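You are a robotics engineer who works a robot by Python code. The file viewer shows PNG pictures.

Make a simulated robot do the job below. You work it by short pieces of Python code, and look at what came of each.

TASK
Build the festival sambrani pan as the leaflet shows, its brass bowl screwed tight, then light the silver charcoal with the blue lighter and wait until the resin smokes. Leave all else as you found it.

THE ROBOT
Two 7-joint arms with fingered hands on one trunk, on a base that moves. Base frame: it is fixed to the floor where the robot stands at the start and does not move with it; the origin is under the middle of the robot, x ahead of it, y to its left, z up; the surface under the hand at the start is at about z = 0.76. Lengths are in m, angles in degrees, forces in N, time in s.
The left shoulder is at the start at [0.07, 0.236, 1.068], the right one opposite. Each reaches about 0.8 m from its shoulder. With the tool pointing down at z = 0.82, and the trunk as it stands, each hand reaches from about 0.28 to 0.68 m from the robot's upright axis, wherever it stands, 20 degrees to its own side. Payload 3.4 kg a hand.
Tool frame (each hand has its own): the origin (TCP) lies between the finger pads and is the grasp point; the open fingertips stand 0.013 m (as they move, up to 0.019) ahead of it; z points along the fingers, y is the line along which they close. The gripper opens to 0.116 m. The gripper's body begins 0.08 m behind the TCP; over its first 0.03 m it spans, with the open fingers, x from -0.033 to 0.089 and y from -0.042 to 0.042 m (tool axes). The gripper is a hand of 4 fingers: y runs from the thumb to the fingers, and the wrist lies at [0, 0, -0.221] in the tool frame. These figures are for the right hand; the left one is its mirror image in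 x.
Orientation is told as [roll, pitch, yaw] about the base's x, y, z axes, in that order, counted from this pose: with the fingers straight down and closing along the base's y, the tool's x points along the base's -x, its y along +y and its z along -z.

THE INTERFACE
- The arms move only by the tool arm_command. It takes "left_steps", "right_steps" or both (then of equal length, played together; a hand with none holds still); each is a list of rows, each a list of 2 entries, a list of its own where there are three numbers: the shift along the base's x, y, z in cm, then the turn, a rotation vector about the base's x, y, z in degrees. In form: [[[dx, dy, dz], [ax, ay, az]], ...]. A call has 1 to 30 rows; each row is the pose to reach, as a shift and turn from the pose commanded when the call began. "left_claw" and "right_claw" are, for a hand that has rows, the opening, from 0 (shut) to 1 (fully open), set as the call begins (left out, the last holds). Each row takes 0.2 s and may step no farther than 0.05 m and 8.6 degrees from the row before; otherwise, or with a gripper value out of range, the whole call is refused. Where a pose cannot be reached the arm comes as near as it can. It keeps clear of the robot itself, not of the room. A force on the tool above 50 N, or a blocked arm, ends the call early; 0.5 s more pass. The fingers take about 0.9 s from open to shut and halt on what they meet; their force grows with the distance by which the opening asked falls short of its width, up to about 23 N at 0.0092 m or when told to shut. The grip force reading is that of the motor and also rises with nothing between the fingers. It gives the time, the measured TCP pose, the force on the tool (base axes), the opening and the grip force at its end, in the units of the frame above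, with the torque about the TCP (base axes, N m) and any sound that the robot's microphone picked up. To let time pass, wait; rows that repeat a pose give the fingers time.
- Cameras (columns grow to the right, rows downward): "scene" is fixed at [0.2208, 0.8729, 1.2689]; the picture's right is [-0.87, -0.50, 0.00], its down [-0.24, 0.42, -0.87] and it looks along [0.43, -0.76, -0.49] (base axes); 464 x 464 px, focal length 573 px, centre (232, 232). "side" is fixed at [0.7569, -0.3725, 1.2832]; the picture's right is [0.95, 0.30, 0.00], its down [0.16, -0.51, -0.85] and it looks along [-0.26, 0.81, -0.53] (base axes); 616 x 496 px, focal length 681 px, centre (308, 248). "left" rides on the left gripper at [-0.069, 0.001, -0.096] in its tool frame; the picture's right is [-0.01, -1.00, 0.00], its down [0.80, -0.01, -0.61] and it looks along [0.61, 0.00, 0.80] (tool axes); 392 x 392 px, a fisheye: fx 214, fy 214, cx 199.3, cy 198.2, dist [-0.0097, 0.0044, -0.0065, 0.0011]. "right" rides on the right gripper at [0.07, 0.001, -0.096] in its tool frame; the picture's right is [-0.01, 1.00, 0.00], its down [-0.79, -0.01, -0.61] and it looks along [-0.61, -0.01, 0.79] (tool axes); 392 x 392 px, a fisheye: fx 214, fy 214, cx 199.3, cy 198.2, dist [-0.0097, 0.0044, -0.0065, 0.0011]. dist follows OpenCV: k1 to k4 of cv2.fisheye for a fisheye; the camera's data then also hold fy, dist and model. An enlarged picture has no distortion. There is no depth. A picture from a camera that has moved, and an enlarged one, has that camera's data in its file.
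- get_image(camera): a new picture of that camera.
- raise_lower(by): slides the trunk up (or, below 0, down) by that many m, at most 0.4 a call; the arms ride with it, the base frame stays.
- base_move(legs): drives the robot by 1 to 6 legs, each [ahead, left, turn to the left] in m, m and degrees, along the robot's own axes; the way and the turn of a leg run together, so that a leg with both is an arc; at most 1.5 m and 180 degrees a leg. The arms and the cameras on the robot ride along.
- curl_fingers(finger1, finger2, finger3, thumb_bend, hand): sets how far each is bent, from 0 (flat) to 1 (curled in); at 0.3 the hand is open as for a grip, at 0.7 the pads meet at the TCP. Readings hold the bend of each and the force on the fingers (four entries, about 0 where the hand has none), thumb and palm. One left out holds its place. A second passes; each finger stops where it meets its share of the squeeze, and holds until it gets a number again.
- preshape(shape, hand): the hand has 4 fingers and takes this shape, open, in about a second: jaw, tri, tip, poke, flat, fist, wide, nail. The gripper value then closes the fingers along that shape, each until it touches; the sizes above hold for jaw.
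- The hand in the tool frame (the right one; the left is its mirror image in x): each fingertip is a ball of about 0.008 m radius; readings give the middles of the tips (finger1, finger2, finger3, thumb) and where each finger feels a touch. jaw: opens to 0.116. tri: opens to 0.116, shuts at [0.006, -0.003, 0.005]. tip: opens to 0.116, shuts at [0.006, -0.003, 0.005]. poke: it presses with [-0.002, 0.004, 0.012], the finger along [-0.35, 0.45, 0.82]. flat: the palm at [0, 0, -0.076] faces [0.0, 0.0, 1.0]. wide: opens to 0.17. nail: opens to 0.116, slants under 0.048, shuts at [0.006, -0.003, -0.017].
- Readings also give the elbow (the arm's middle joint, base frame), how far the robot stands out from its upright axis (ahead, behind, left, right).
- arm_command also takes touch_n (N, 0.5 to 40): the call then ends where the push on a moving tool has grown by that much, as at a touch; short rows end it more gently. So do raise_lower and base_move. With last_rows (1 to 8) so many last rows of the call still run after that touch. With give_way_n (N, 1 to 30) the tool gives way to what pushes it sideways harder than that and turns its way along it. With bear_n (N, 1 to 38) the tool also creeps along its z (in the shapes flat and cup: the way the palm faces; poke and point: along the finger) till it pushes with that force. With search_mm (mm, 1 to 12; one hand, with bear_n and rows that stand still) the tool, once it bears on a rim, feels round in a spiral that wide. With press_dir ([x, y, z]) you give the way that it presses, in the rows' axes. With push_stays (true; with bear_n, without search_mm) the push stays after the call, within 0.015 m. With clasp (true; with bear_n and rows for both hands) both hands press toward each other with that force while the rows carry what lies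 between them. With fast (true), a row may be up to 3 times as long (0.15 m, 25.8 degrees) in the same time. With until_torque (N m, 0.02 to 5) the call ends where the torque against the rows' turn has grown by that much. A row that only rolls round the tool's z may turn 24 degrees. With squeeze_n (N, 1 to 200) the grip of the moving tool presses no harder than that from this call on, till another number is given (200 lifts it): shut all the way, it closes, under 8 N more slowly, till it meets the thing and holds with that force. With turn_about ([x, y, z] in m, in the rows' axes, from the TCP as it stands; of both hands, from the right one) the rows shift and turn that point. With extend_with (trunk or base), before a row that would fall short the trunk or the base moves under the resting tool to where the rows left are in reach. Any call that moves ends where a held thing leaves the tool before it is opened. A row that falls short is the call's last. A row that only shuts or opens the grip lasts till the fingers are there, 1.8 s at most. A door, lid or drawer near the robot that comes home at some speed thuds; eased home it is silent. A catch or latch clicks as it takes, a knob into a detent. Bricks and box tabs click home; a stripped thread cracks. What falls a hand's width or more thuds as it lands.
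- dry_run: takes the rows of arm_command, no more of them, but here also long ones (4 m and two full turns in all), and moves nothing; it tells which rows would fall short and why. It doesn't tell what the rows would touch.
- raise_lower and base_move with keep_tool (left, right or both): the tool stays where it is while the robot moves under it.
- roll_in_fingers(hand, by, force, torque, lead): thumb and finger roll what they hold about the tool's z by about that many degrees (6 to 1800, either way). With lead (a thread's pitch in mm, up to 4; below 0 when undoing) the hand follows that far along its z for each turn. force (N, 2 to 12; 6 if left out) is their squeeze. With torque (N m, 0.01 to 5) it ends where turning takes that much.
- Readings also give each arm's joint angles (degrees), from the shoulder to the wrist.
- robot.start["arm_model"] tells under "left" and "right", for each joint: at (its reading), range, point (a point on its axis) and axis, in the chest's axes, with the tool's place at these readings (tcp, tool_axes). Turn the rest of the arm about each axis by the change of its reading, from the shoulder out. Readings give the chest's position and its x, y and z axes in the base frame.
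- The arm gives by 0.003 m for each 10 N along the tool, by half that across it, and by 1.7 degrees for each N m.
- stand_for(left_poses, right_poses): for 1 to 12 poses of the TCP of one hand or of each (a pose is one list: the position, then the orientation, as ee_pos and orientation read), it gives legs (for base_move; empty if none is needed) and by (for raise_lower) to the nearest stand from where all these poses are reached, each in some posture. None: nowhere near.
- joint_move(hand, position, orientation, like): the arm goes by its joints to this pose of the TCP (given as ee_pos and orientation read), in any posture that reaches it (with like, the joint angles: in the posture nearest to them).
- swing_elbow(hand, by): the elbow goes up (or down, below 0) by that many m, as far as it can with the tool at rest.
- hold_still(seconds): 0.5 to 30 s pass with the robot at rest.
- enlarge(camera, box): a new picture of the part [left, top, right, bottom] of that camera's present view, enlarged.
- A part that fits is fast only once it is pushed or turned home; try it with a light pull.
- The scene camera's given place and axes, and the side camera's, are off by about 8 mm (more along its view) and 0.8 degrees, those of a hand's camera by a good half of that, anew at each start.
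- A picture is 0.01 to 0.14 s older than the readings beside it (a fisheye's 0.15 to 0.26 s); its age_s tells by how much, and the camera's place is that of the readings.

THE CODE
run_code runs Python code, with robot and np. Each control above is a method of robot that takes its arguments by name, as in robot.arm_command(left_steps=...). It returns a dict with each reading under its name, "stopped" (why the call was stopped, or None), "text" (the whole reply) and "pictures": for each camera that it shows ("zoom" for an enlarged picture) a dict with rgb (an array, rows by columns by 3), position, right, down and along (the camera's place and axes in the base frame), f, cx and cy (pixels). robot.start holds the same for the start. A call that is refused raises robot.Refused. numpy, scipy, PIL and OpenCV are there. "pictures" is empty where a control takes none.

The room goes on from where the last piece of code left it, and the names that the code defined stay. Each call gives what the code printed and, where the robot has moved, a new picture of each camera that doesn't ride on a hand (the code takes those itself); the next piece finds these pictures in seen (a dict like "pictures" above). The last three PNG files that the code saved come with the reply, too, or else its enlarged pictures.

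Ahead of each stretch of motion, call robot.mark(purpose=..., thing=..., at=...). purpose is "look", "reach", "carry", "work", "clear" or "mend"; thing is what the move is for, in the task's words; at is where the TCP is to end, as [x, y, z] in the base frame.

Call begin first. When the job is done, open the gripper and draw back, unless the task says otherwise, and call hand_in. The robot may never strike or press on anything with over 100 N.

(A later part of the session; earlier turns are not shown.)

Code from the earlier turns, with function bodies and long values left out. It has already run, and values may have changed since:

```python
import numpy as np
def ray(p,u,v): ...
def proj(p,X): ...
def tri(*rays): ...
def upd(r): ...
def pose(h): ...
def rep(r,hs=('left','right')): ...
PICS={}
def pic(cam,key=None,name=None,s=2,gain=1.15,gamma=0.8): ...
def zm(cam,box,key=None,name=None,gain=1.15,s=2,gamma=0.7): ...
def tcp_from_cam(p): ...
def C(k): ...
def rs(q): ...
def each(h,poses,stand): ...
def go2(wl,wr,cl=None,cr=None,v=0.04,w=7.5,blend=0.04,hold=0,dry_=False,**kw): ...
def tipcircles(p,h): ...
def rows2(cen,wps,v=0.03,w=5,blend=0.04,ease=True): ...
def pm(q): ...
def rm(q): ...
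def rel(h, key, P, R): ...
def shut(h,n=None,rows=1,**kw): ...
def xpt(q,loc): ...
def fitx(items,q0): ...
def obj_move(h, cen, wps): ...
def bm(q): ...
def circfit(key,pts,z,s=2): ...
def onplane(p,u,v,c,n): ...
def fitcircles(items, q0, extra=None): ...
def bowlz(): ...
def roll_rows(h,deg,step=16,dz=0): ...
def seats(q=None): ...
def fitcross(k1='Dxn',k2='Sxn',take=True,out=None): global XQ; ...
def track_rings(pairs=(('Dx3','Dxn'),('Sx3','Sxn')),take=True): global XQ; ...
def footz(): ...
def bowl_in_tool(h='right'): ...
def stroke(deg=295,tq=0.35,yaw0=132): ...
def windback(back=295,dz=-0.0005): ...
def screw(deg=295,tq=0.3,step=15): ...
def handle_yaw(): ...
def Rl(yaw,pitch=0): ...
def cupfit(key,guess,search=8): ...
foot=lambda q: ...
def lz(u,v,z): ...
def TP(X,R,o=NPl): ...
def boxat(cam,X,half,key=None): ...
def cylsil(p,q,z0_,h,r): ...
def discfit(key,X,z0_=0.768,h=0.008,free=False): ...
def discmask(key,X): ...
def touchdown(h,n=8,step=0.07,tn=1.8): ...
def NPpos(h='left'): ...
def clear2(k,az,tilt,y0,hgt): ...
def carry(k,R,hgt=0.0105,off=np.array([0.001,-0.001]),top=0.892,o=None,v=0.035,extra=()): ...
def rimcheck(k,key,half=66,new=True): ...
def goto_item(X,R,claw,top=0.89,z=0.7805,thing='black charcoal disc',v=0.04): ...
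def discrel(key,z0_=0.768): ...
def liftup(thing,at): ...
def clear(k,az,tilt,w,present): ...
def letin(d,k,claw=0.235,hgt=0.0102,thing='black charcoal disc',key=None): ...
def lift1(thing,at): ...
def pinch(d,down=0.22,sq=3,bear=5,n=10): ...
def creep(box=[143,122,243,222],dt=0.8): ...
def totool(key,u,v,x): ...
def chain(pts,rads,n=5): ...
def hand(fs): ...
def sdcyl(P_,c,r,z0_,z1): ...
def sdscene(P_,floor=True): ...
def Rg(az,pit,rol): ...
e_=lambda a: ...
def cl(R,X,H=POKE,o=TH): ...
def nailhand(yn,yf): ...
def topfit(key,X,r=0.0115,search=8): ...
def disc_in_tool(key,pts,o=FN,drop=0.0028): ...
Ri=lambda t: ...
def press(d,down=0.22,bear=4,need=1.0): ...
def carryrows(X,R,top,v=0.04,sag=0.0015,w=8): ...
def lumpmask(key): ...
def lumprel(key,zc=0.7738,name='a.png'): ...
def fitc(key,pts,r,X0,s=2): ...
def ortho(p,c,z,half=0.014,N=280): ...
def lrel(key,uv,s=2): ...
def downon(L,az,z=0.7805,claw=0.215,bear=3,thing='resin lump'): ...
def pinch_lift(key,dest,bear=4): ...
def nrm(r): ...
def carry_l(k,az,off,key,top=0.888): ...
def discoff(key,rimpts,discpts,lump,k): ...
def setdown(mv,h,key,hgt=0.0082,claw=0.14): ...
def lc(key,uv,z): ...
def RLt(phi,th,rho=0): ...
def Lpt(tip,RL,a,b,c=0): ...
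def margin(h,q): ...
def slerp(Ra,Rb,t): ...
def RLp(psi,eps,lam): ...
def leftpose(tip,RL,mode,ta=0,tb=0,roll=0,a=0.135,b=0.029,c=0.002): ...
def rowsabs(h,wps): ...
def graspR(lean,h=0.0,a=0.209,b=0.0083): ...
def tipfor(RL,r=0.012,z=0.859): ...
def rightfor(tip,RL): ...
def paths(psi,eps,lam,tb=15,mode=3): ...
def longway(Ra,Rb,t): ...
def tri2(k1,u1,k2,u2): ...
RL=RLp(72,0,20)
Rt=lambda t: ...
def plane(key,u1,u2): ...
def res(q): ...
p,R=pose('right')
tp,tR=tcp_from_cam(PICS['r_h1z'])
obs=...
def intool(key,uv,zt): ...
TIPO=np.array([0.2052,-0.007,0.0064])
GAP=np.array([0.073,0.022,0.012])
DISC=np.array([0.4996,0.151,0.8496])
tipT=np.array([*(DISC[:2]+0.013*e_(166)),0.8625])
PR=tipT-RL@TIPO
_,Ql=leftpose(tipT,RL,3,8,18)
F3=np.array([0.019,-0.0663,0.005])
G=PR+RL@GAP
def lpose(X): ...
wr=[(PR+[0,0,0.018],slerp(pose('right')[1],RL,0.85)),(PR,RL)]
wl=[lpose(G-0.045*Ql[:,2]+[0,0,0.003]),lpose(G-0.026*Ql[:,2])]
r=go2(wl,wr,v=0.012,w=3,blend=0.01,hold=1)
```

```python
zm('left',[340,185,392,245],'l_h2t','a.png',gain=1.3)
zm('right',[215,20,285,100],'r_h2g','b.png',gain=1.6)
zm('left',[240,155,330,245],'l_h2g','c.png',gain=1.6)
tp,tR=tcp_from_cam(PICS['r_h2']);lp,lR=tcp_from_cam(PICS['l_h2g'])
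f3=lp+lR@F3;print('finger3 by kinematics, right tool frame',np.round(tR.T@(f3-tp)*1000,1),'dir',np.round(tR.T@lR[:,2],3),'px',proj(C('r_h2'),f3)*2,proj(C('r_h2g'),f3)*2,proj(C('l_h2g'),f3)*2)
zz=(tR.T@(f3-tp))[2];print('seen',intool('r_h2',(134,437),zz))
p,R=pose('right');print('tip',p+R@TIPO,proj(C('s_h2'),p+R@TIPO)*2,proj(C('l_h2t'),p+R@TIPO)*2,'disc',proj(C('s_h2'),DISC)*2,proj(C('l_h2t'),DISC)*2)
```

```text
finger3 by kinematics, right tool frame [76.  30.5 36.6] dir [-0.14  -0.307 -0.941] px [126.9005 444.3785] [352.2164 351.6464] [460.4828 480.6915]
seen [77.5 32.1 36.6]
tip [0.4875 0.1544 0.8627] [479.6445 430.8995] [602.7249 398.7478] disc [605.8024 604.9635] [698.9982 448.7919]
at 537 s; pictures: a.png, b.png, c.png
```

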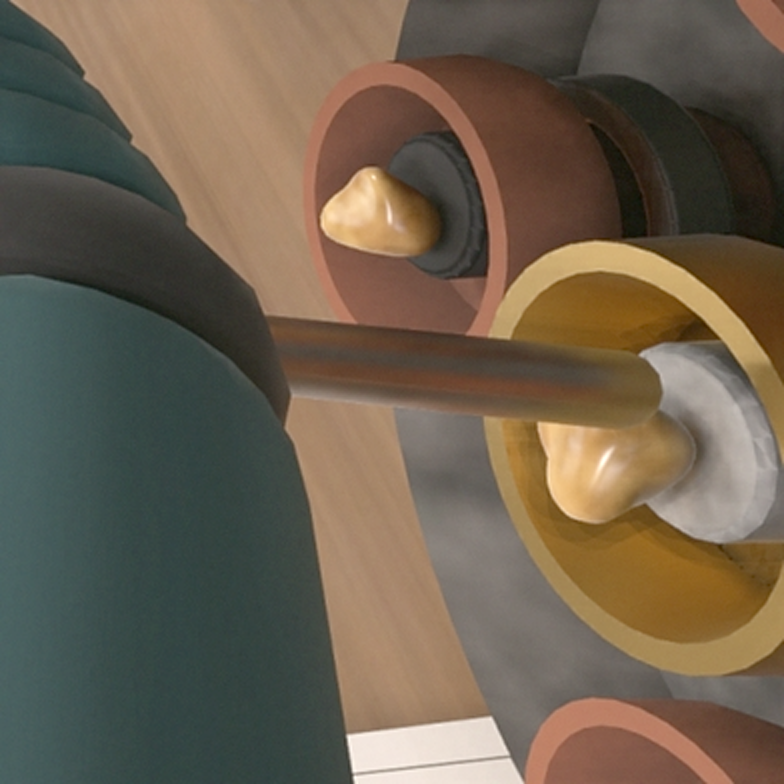

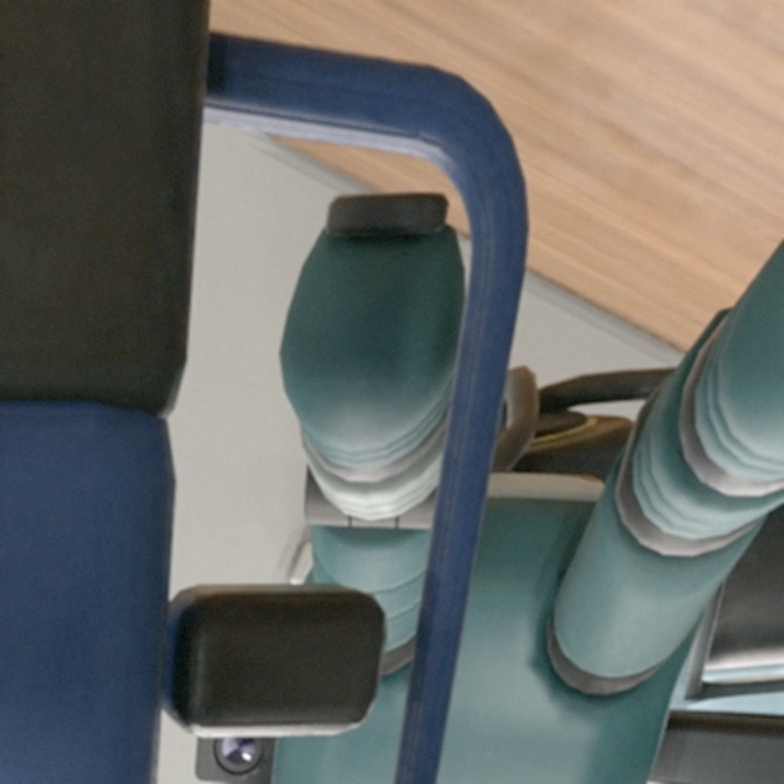

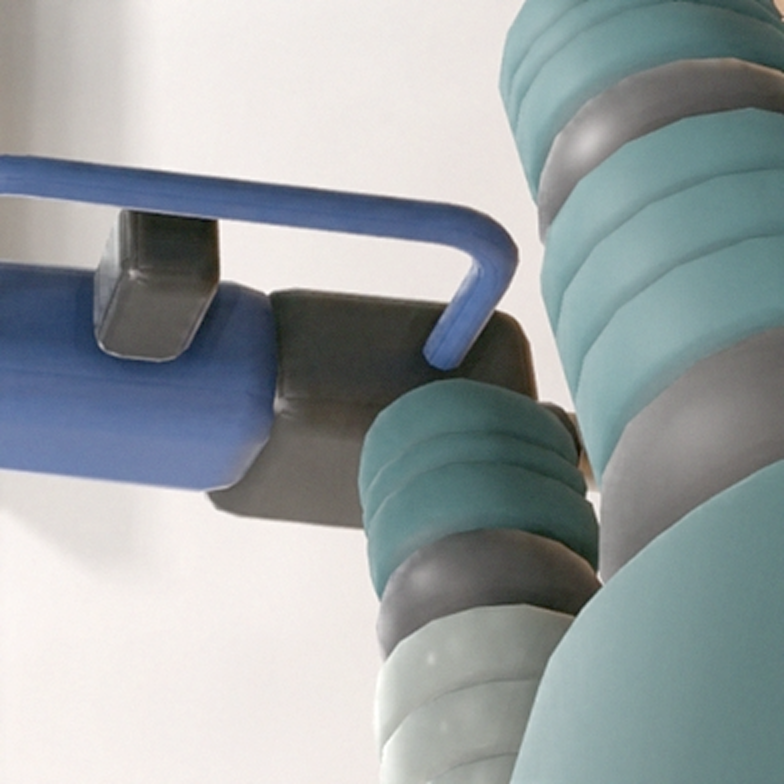

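```python
Tn,e=tri(ray(C('s_h2'),460/2,422/2),ray(C('l_h2t'),632/2,392/2));Dn,e2=tri(ray(C('s_h2'),598/2,602/2),ray(C('l_h2t'),703/2,442/2));print('tip',Tn,e,'disc',Dn,e2,'tip-disc',Tn-Dn)
f0=np.array([77.0,32.3,36.6])
steps=[(73.5,28.5,31),(71.6,25.3,24.5),(71.0,23.7,19),(70.7,22.6,14.5),(70.7,22.2,12.5)]
rows=[[[float(x) for x in tR@(np.array(s_)-f0)/10],[0,0,0]] for s_ in steps]
robot.mark(purpose='reach',thing="blue lighter's trigger",at=list(pose('left')[0]+np.array(rows[-1][0])/100))
r=upd(robot.arm_command(left_steps=rows+[rows[-1]],touch_n=2.5));rep(r);print(r['left_fingertips'],r.get('left_touch'))
zm('right',[215,20,285,100],'r_h3g','a.png',gain=1.6)
zm('left',[240,155,330,245],'l_h3g','b.png',gain=1.6)
```

```text
tip [0.4848 0.1561 0.8619] [0.0, 0.0] disc [0.4987 0.1511 0.8496] [0.0002, 0.0002] tip-disc [-0.0139  0.0051  0.0123]
t 538.6 stopped: None
  left [0.3825, 0.2037, 1.0351] [104.2, 17.6, -179.1] F [0.2, 0.0, -0.7] T [0.0, -0.01, 0.0] w 0.1159 g 0.1 ff [0.0, 0.0, 0.0, 0.1, 0.0, 0.1]
  right [0.4119, 0.1711, 1.0533] [-90.7, -70.0, 162.8] F [0.7, 0.1, 0.0] T [-0.02, 0.01, 0.0] w 0.0203 g 23.0 ff [22.1, 21.7, 21.8, 0.0, 22.0, 0.0]
  | left joints allow a turn about the tool's z of: [120.0, -270.0]
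[[-0.0185, 0.0662, 0.0043], [0.0186, 0.0661, 0.0051], [0.0194, -0.0666, 0.0059], [-0.0195, -0.0657, 0.0047]] None
at 539 s; pictures: scene, side, a.png, b.png
```

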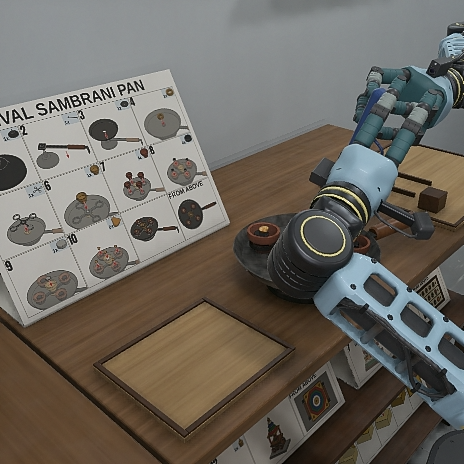

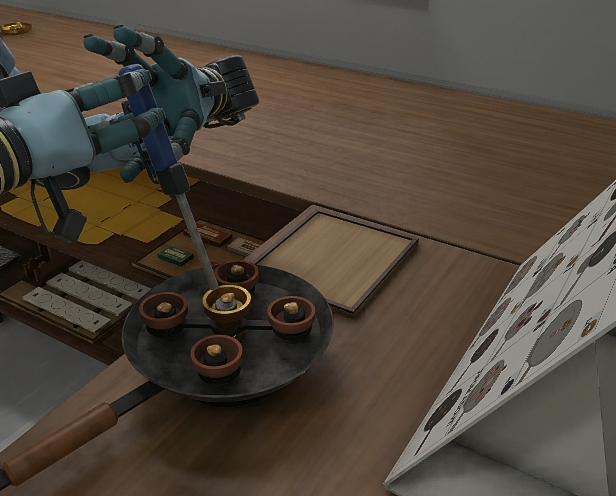

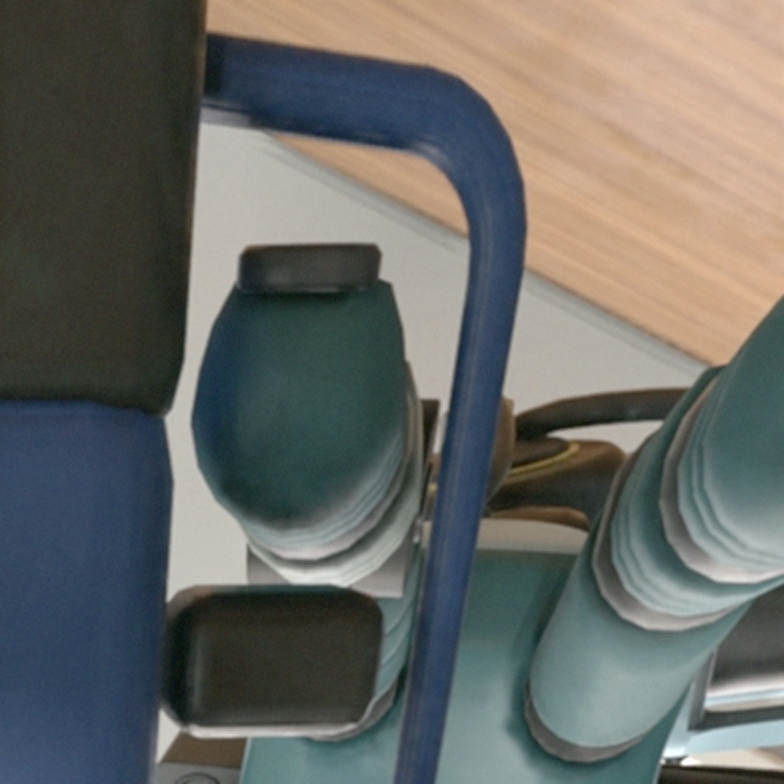

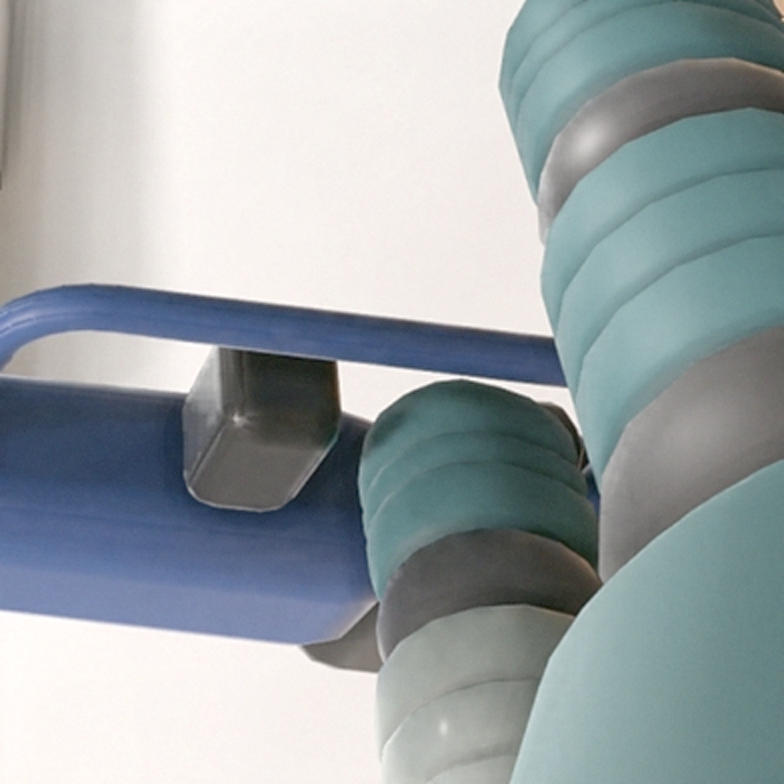

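```python
PL0=pose('left')
steps=[(-2.5,0,-1.2),(-4.5,0,-1.5),(-6.5,0,-1.5),(-8.5,0,-1.5),(-10.5,0,-1.5),(-12,0,-1.5)]
rows=[[[float(x) for x in tR@np.array(s_)/10],[0,0,0]] for s_ in steps]
robot.mark(purpose='work',thing="blue lighter's trigger",at=list(pose('left')[0]+np.array(rows[-1][0])/100))
r=upd(robot.arm_command(left_steps=rows+[rows[-1]],touch_n=9));rep(r);print(r['left_fingertips'],r.get('left_touch'),'moved',np.round(tR.T@(pose('left')[0]-PL0[0])*1000,1))
zm('right',[215,20,295,120],'r_h4g','a.png',gain=1.6)
zm('side',[185,255,270,335],'s_h4','b.png',gain=1.3,s=1)
```

```text
t 540.8 stopped: None
  left [0.379, 0.2032, 1.0446] [104.2, 17.5, -179.1] F [1.8, -0.3, -3.7] T [0.07, 0.05, 0.0] w 0.1158 g 0.0 ff [0.0, 0.1, 4.4, 0.1, 0.0, 0.0]
  right [0.4115, 0.1717, 1.056] [-91.0, -70.1, 163.1] F [-1.5, 0.0, 3.9] T [0.06, 0.08, -0.01] w 0.0203 g 23.3 ff [22.6, 21.6, 23.0, 0.1, 21.2, 0.0]
  | left joints allow a turn about the tool's z of: [120.0, -270.0]
[[-0.0185, 0.0662, 0.0043], [0.0186, 0.0661, 0.0051], [0.0194, -0.069, 0.0029], [-0.0195, -0.0657, 0.0047]] [None, None, [0.0177, -0.0616, 0.0014], None] moved [-10.   -0.3  -1.5]
at 541 s; pictures: scene, side, a.png, b.png
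```

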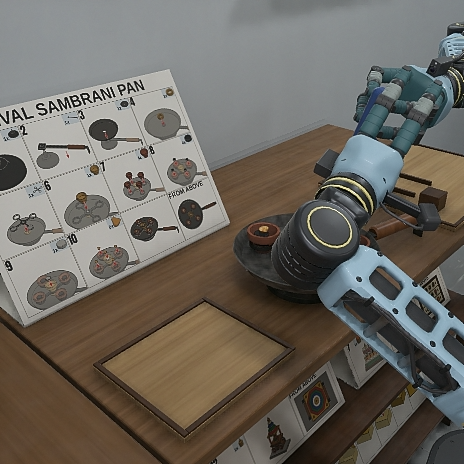

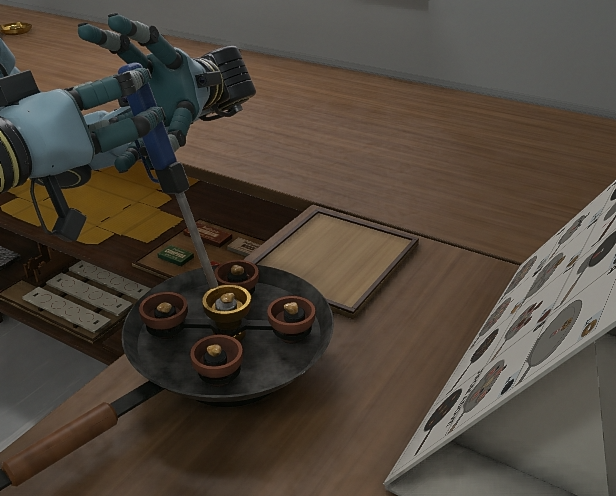

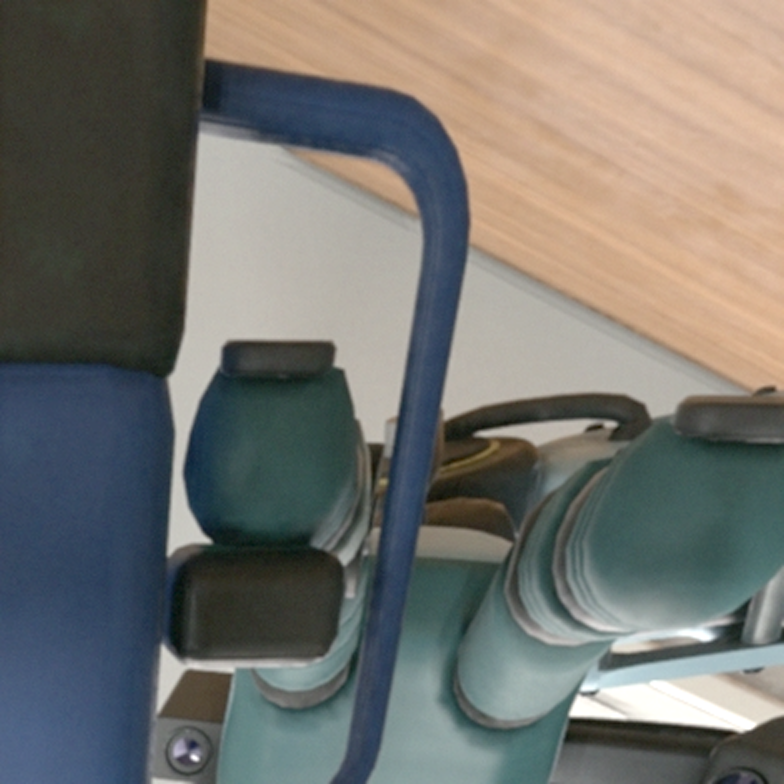

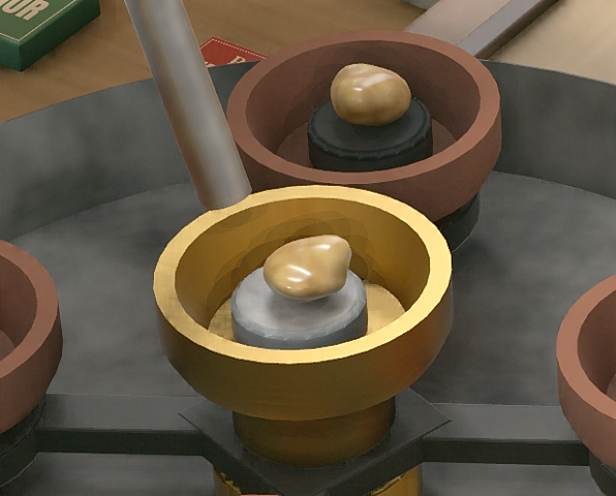

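```python
print('before',intool('r_h3g',(280,587),0.004),intool('r_h3g',(280,725),0.003),'body edge',intool('r_h3g',(100,402),0.0))
print('now',intool('r_h4g',(260,548),0.004),intool('r_h4g',(260,658),0.003),'body edge',intool('r_h4g',(100,366),0.0))
def pull(dl,dr,n=3,tn=9):
    a=[[[float(x) for x in tR@np.array(dl)/10*(i+1)/n],[0,0,0]] for i in range(n)];b=[[[float(x) for x in np.array(dr)/10*(i+1)/n],[0,0,0]] for i in range(n)]
    r=upd(robot.arm_command(left_steps=a+[a[-1]],right_steps=b+[b[-1]],touch_n=tn));rep(r);print(r['left_fingertips'][2],r.get('left_touch'))
    return r
r=pull((-5,0,-1.5),tR@np.array([2.0,0,0]))
zm('right',[215,20,295,120],'r_h5g','a.png',gain=1.6)
zm('side',[185,255,270,335],'s_h5','b.png',gain=1.3,s=1)
```

```text
before [60.5 20.2  4. ] [51.5 21.3  3. ] body edge [70.8  6.2  0. ]
now [58.1 20.4  4. ] [49.3 21.5  3. ] body edge [70.6  5.4  0. ]
t 542.2 stopped: None
  left [0.3771, 0.2038, 1.049] [103.9, 17.3, -179.1] F [3.3, 1.3, -6.7] T [0.2, 0.14, 0.09] w 0.1159 g 0.0 ff [0.0, 0.0, 8.0, 0.0, 0.0, 0.0]
  right [0.4126, 0.1719, 1.0545] [-90.9, -70.3, 163.3] F [-3.3, -0.8, 6.5] T [0.04, 0.17, 0.04] w 0.0201 g 22.7 ff [23.3, 21.0, 23.4, 0.0, 20.9, 0.0]
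  | left joints allow a turn about the tool's z of: [120.0, -260.0]
  | right joints allow a turn about the tool's z of: [220.0, -250.0]
  | heard: click
[0.0188, -0.0692, 0.0035] [None, None, [0.0186, -0.0624, 0.0012], None]
at 542 s; pictures: scene, side, a.png, b.png
```

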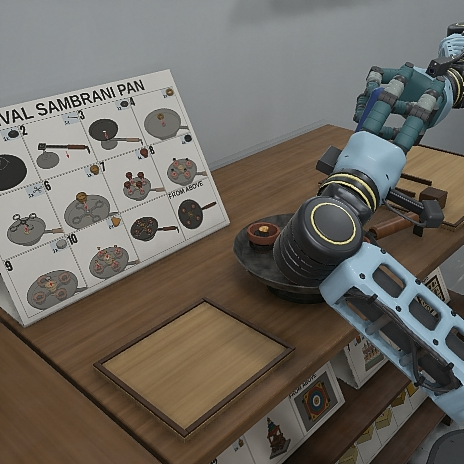

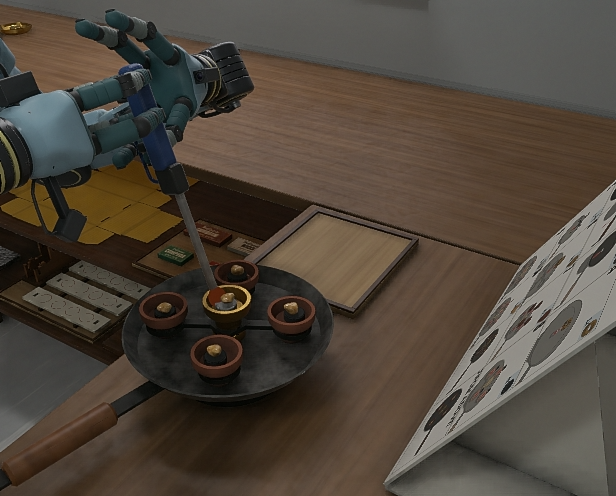

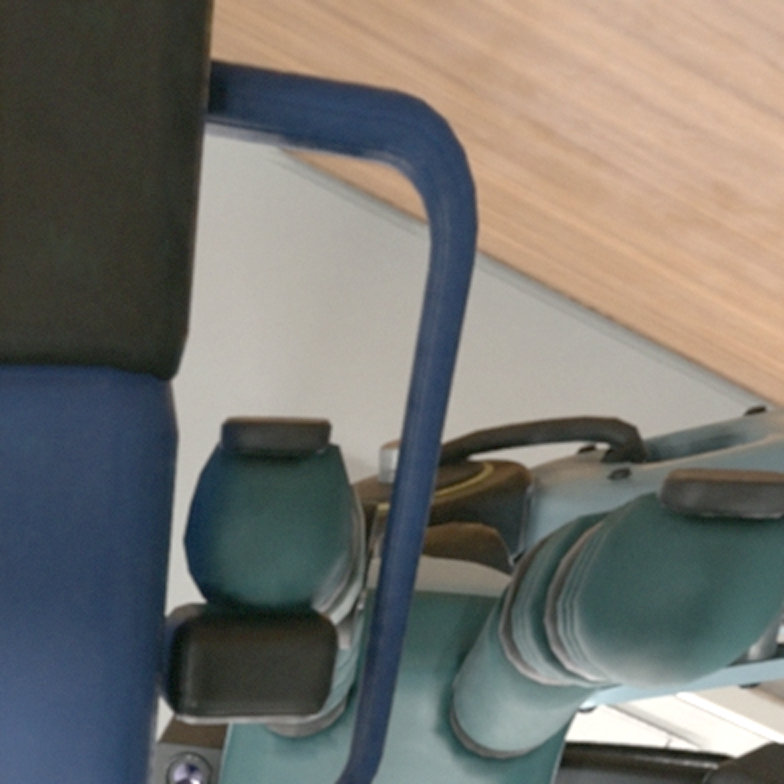

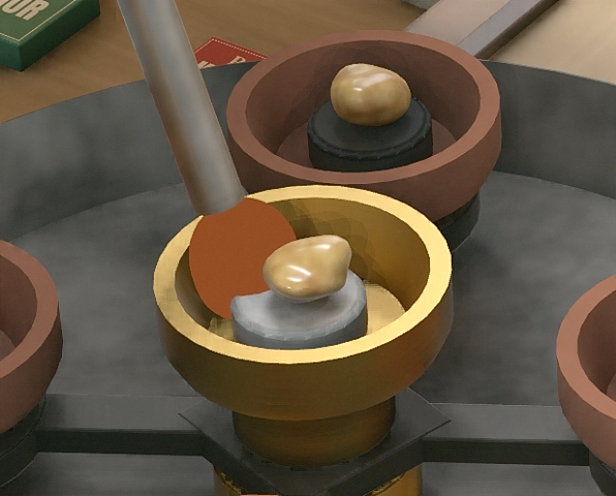

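```python
robot.mark(purpose='work',thing='silver charcoal',at=list(pose('right')[0]))
r=upd(robot.hold_still(seconds=3));rep(r)
zm('side',[185,255,270,335],'s_h6','a.png',gain=1.3,s=2)
zm('left',[340,190,392,250],'l_h6t','b.png',gain=1.3)
```

```text
t 545.2 stopped: None
  left [0.3772, 0.2038, 1.0485] [103.9, 17.2, -179.1] F [3.2, 0.6, -9.7] T [0.18, 0.11, 0.07] w 0.1159 g 0.1 ff [0.0, 0.0, 9.7, 0.0, 0.0, 0.1]
  right [0.4111, 0.1721, 1.0553] [-91.2, -70.4, 163.6] F [-3.0, -0.7, 7.8] T [0.07, 0.22, 0.08] w 0.0201 g 22.8 ff [23.6, 20.9, 23.7, 0.1, 20.7, 0.0]
at 545 s; pictures: scene, side, a.png, b.png
```

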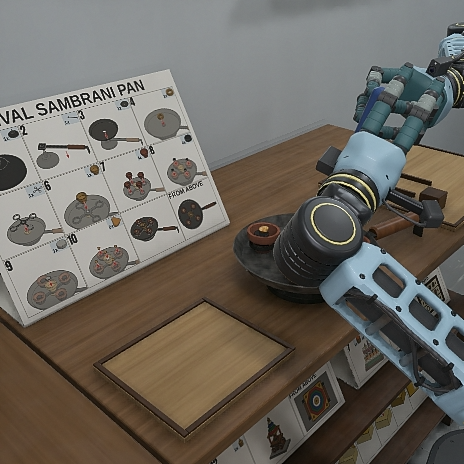

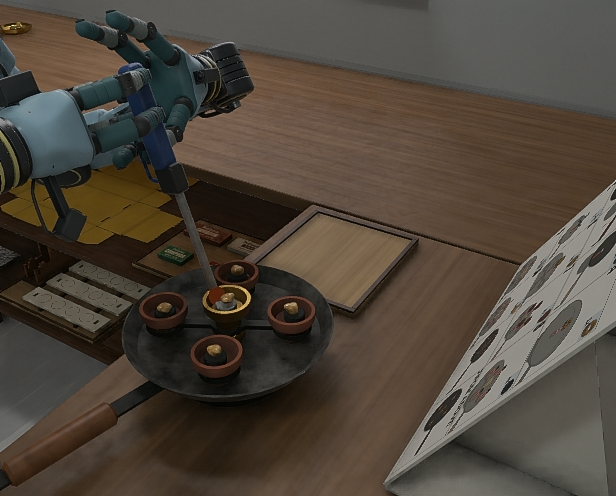

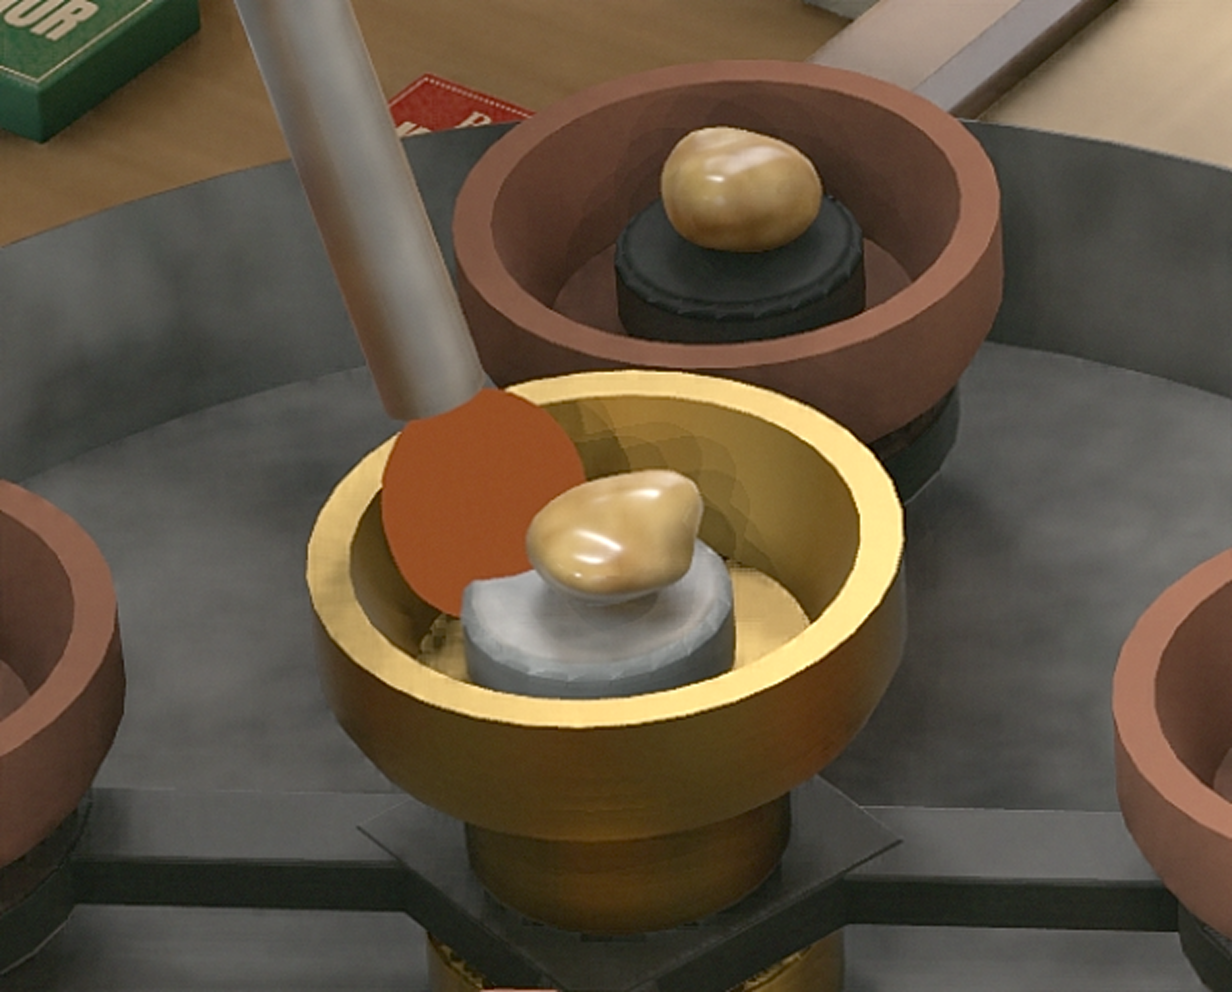

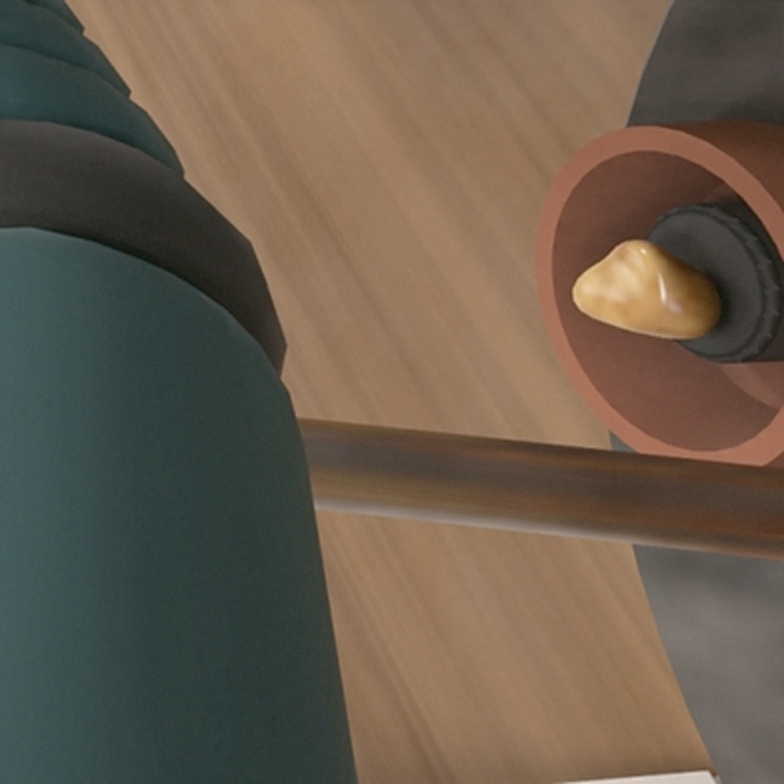

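```python
d=np.array([0.45,-0.25,-0.2])
rows=[[[float(x) for x in d*t],[0,0,0]] for t in(0.4,0.8,1.0)]
robot.mark(purpose='work',thing='silver charcoal',at=list(pose('right')[0]+d/100))
r=upd(robot.arm_command(left_steps=rows,right_steps=rows));rep(r)
zm('side',[185,255,270,335],'s_h7','a.png',gain=1.3,s=1)
r=upd(robot.hold_still(seconds=3));rep(r)
zm('side',[185,255,270,335],'s_h8','b.png',gain=1.3,s=2)
```

```text
t 546.3 stopped: None
  left [0.3804, 0.2001, 1.0464] [103.8, 17.2, -179.1] F [2.3, 0.8, -8.8] T [0.19, 0.17, 0.09] w 0.1159 g 0.2 ff [0.1, 0.1, 9.3, 0.1, 0.0, 0.1]
  right [0.4162, 0.1702, 1.0528] [-91.2, -70.4, 163.6] F [-2.0, -1.4, 7.7] T [0.08, 0.19, 0.06] w 0.0202 g 23.2 ff [23.1, 20.9, 23.6, 0.1, 21.0, 0.0]
  | left joints allow a turn about the tool's z of: [120.0, -260.0]
  | right joints allow a turn about the tool's z of: [220.0, -250.0]
t 549.3 stopped: None
  left [0.3806, 0.2001, 1.0463] [103.8, 17.2, -179.1] F [3.3, 0.8, -8.8] T [0.22, 0.09, 0.11] w 0.1159 g 0.0 ff [0.0, 0.1, 9.5, 0.0, 0.0, 0.0]
  right [0.4162, 0.1702, 1.0527] [-91.2, -70.4, 163.6] F [-3.1, -1.4, 8.6] T [0.07, 0.15, 0.09] w 0.0196 g 22.6 ff [22.2, 20.2, 24.1, 0.0, 19.0, 0.1]
at 549 s; pictures: scene, side, a.png, b.png
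```

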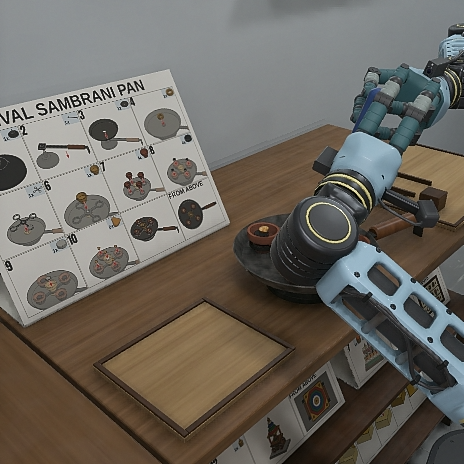

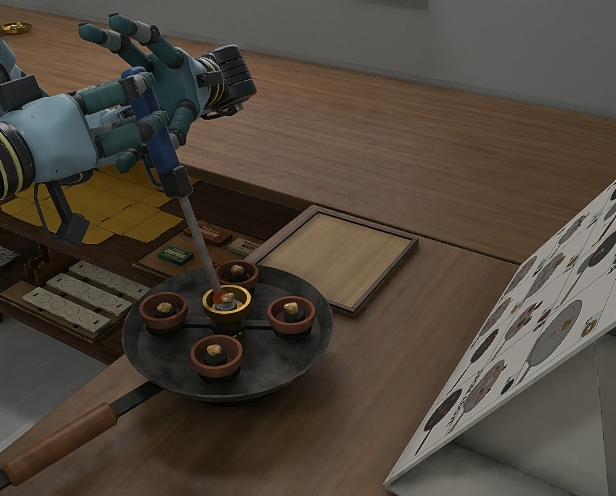

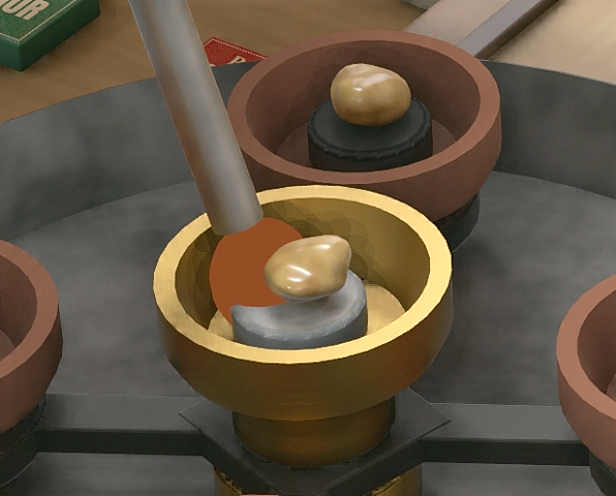

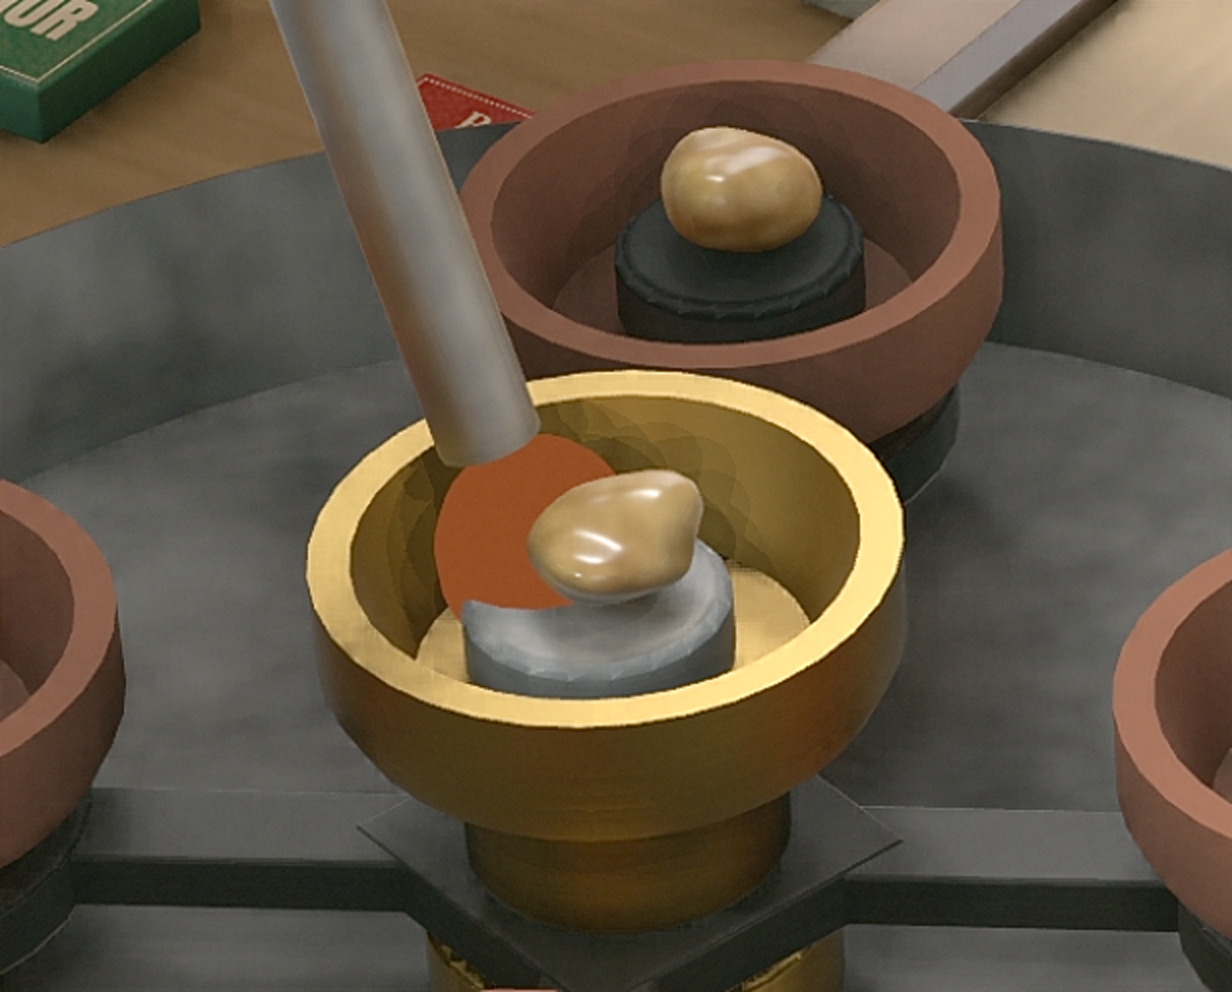

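```python
r=upd(robot.hold_still(seconds=5));rep(r)
zm('side',[185,255,270,335],'s_h9','a.png',gain=1.3,s=2)
zm('side',[120,170,340,390],'s_h9w','b.png',gain=1.4,s=2)
```

```text
t 554.3 stopped: None
  left [0.3806, 0.2001, 1.0464] [103.9, 17.2, -179.1] F [2.3, 1.2, -8.0] T [0.2, 0.14, 0.09] w 0.1159 g 0.2 ff [0.1, 0.0, 9.1, 0.0, 0.2, 0.1]
  right [0.4162, 0.1701, 1.0526] [-91.2, -70.4, 163.6] F [-2.5, -0.8, 8.2] T [0.05, 0.18, 0.08] w 0.0196 g 23.3 ff [22.3, 20.2, 24.0, 0.0, 19.0, 0.0]
at 554 s; pictures: scene, side, a.png, b.png
```

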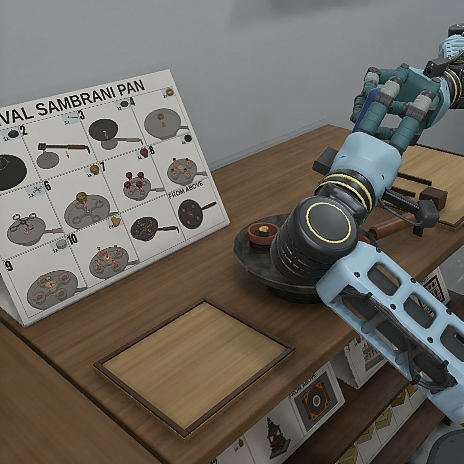

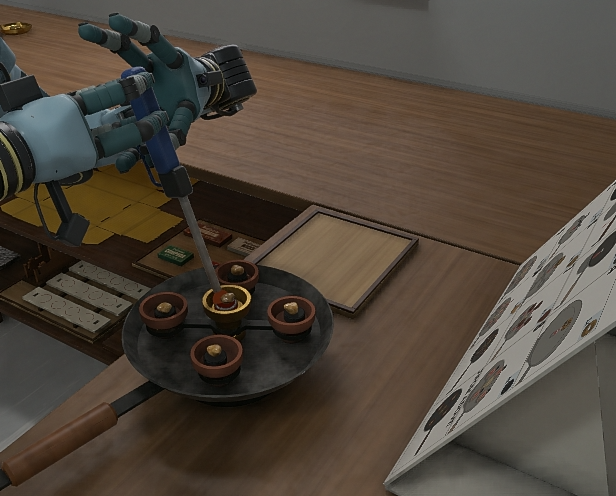

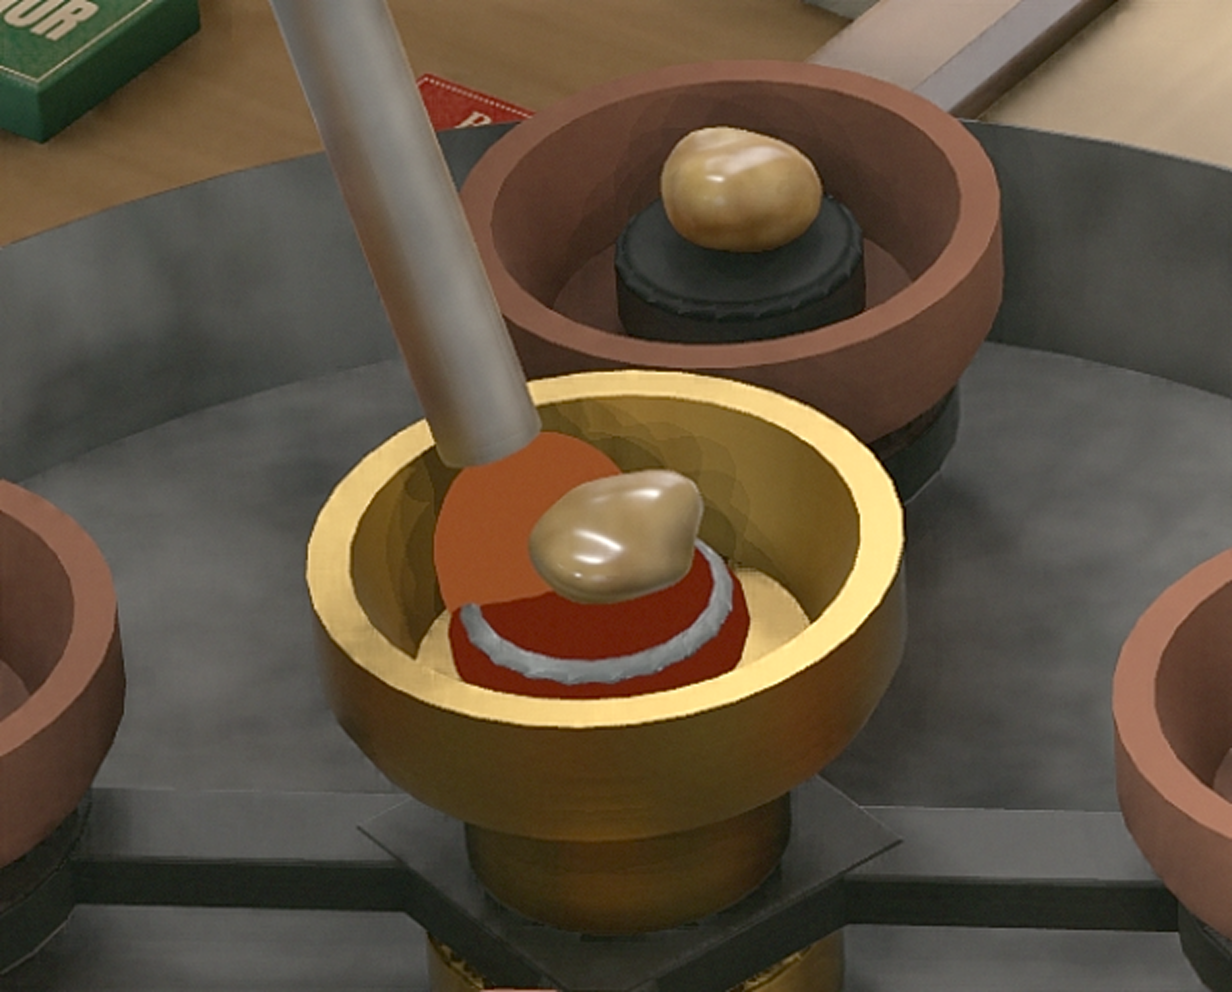

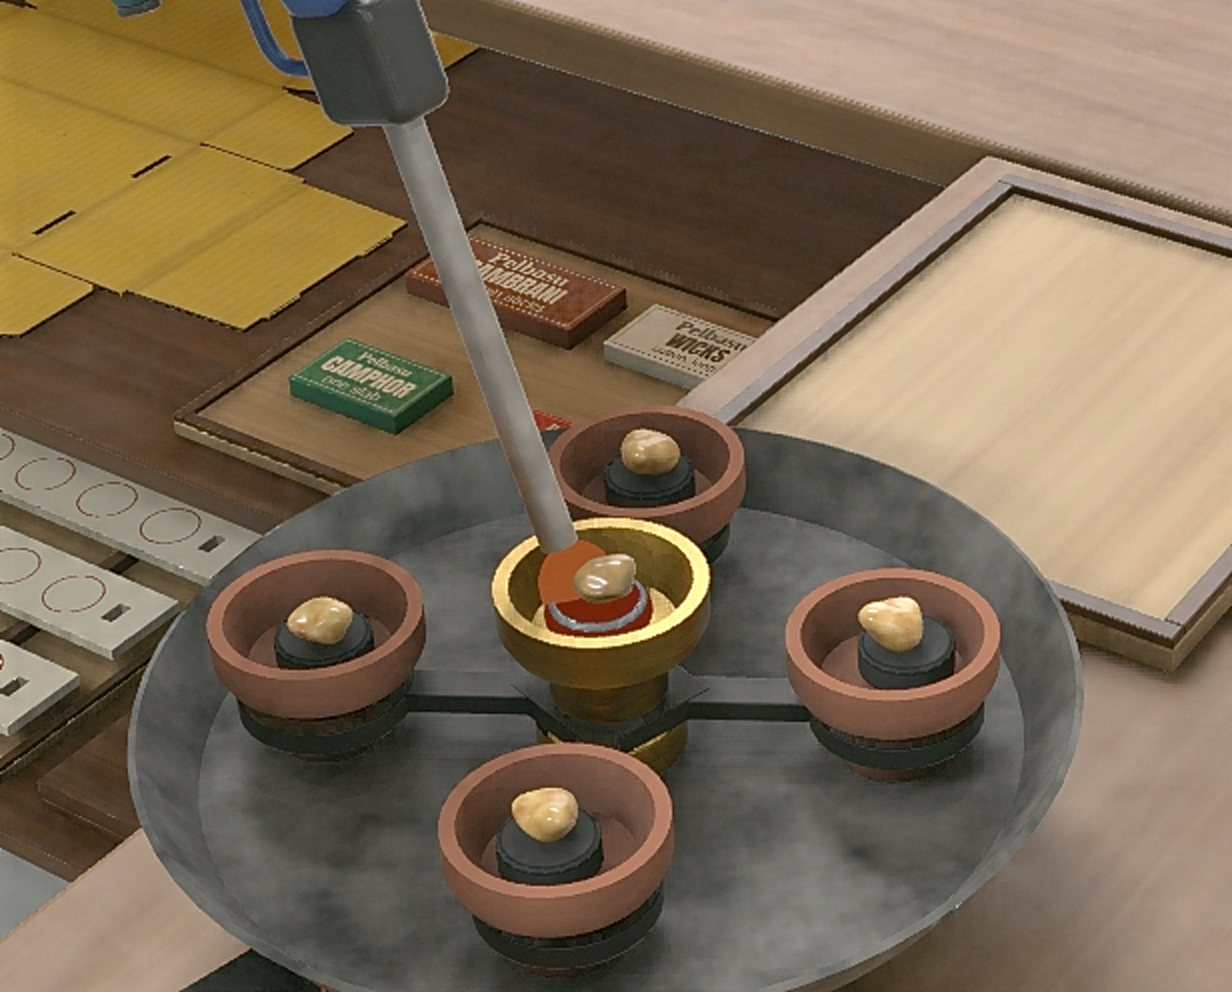

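```python
d=-tR[:,0]*1.75
rows=[[[float(x) for x in d*t],[0,0,0]] for t in(0.3,0.65,0.9,1.0,1.0)]
robot.mark(purpose='clear',thing="blue lighter's trigger",at=list(pose('right')[0]+d/100))
r=upd(robot.arm_command(right_steps=rows));rep(r)
zm('side',[185,255,270,335],'s_h10','a.png',gain=1.3,s=2)
zm('right',[215,20,285,100],'r_h10g','b.png',gain=1.6)
```

```text
t 556.0 stopped: None
  left [0.3804, 0.1996, 1.047] [103.9, 17.4, -179.1] F [1.8, 0.9, -2.4] T [0.11, 0.07, 0.05] w 0.1157 g 0.1 ff [0.0, 0.1, 2.9, 0.0, 0.1, 0.0]
  right [0.4111, 0.1709, 1.0681] [-90.4, -70.1, 162.6] F [-0.8, -1.0, 2.3] T [-0.02, 0.05, -0.01] w 0.0197 g 23.4 ff [22.5, 20.9, 23.5, 0.0, 20.3, 0.0]
  | right joints allow a turn about the tool's z of: [210.0, -260.0]
at 556 s; pictures: scene, side, a.png, b.png
```

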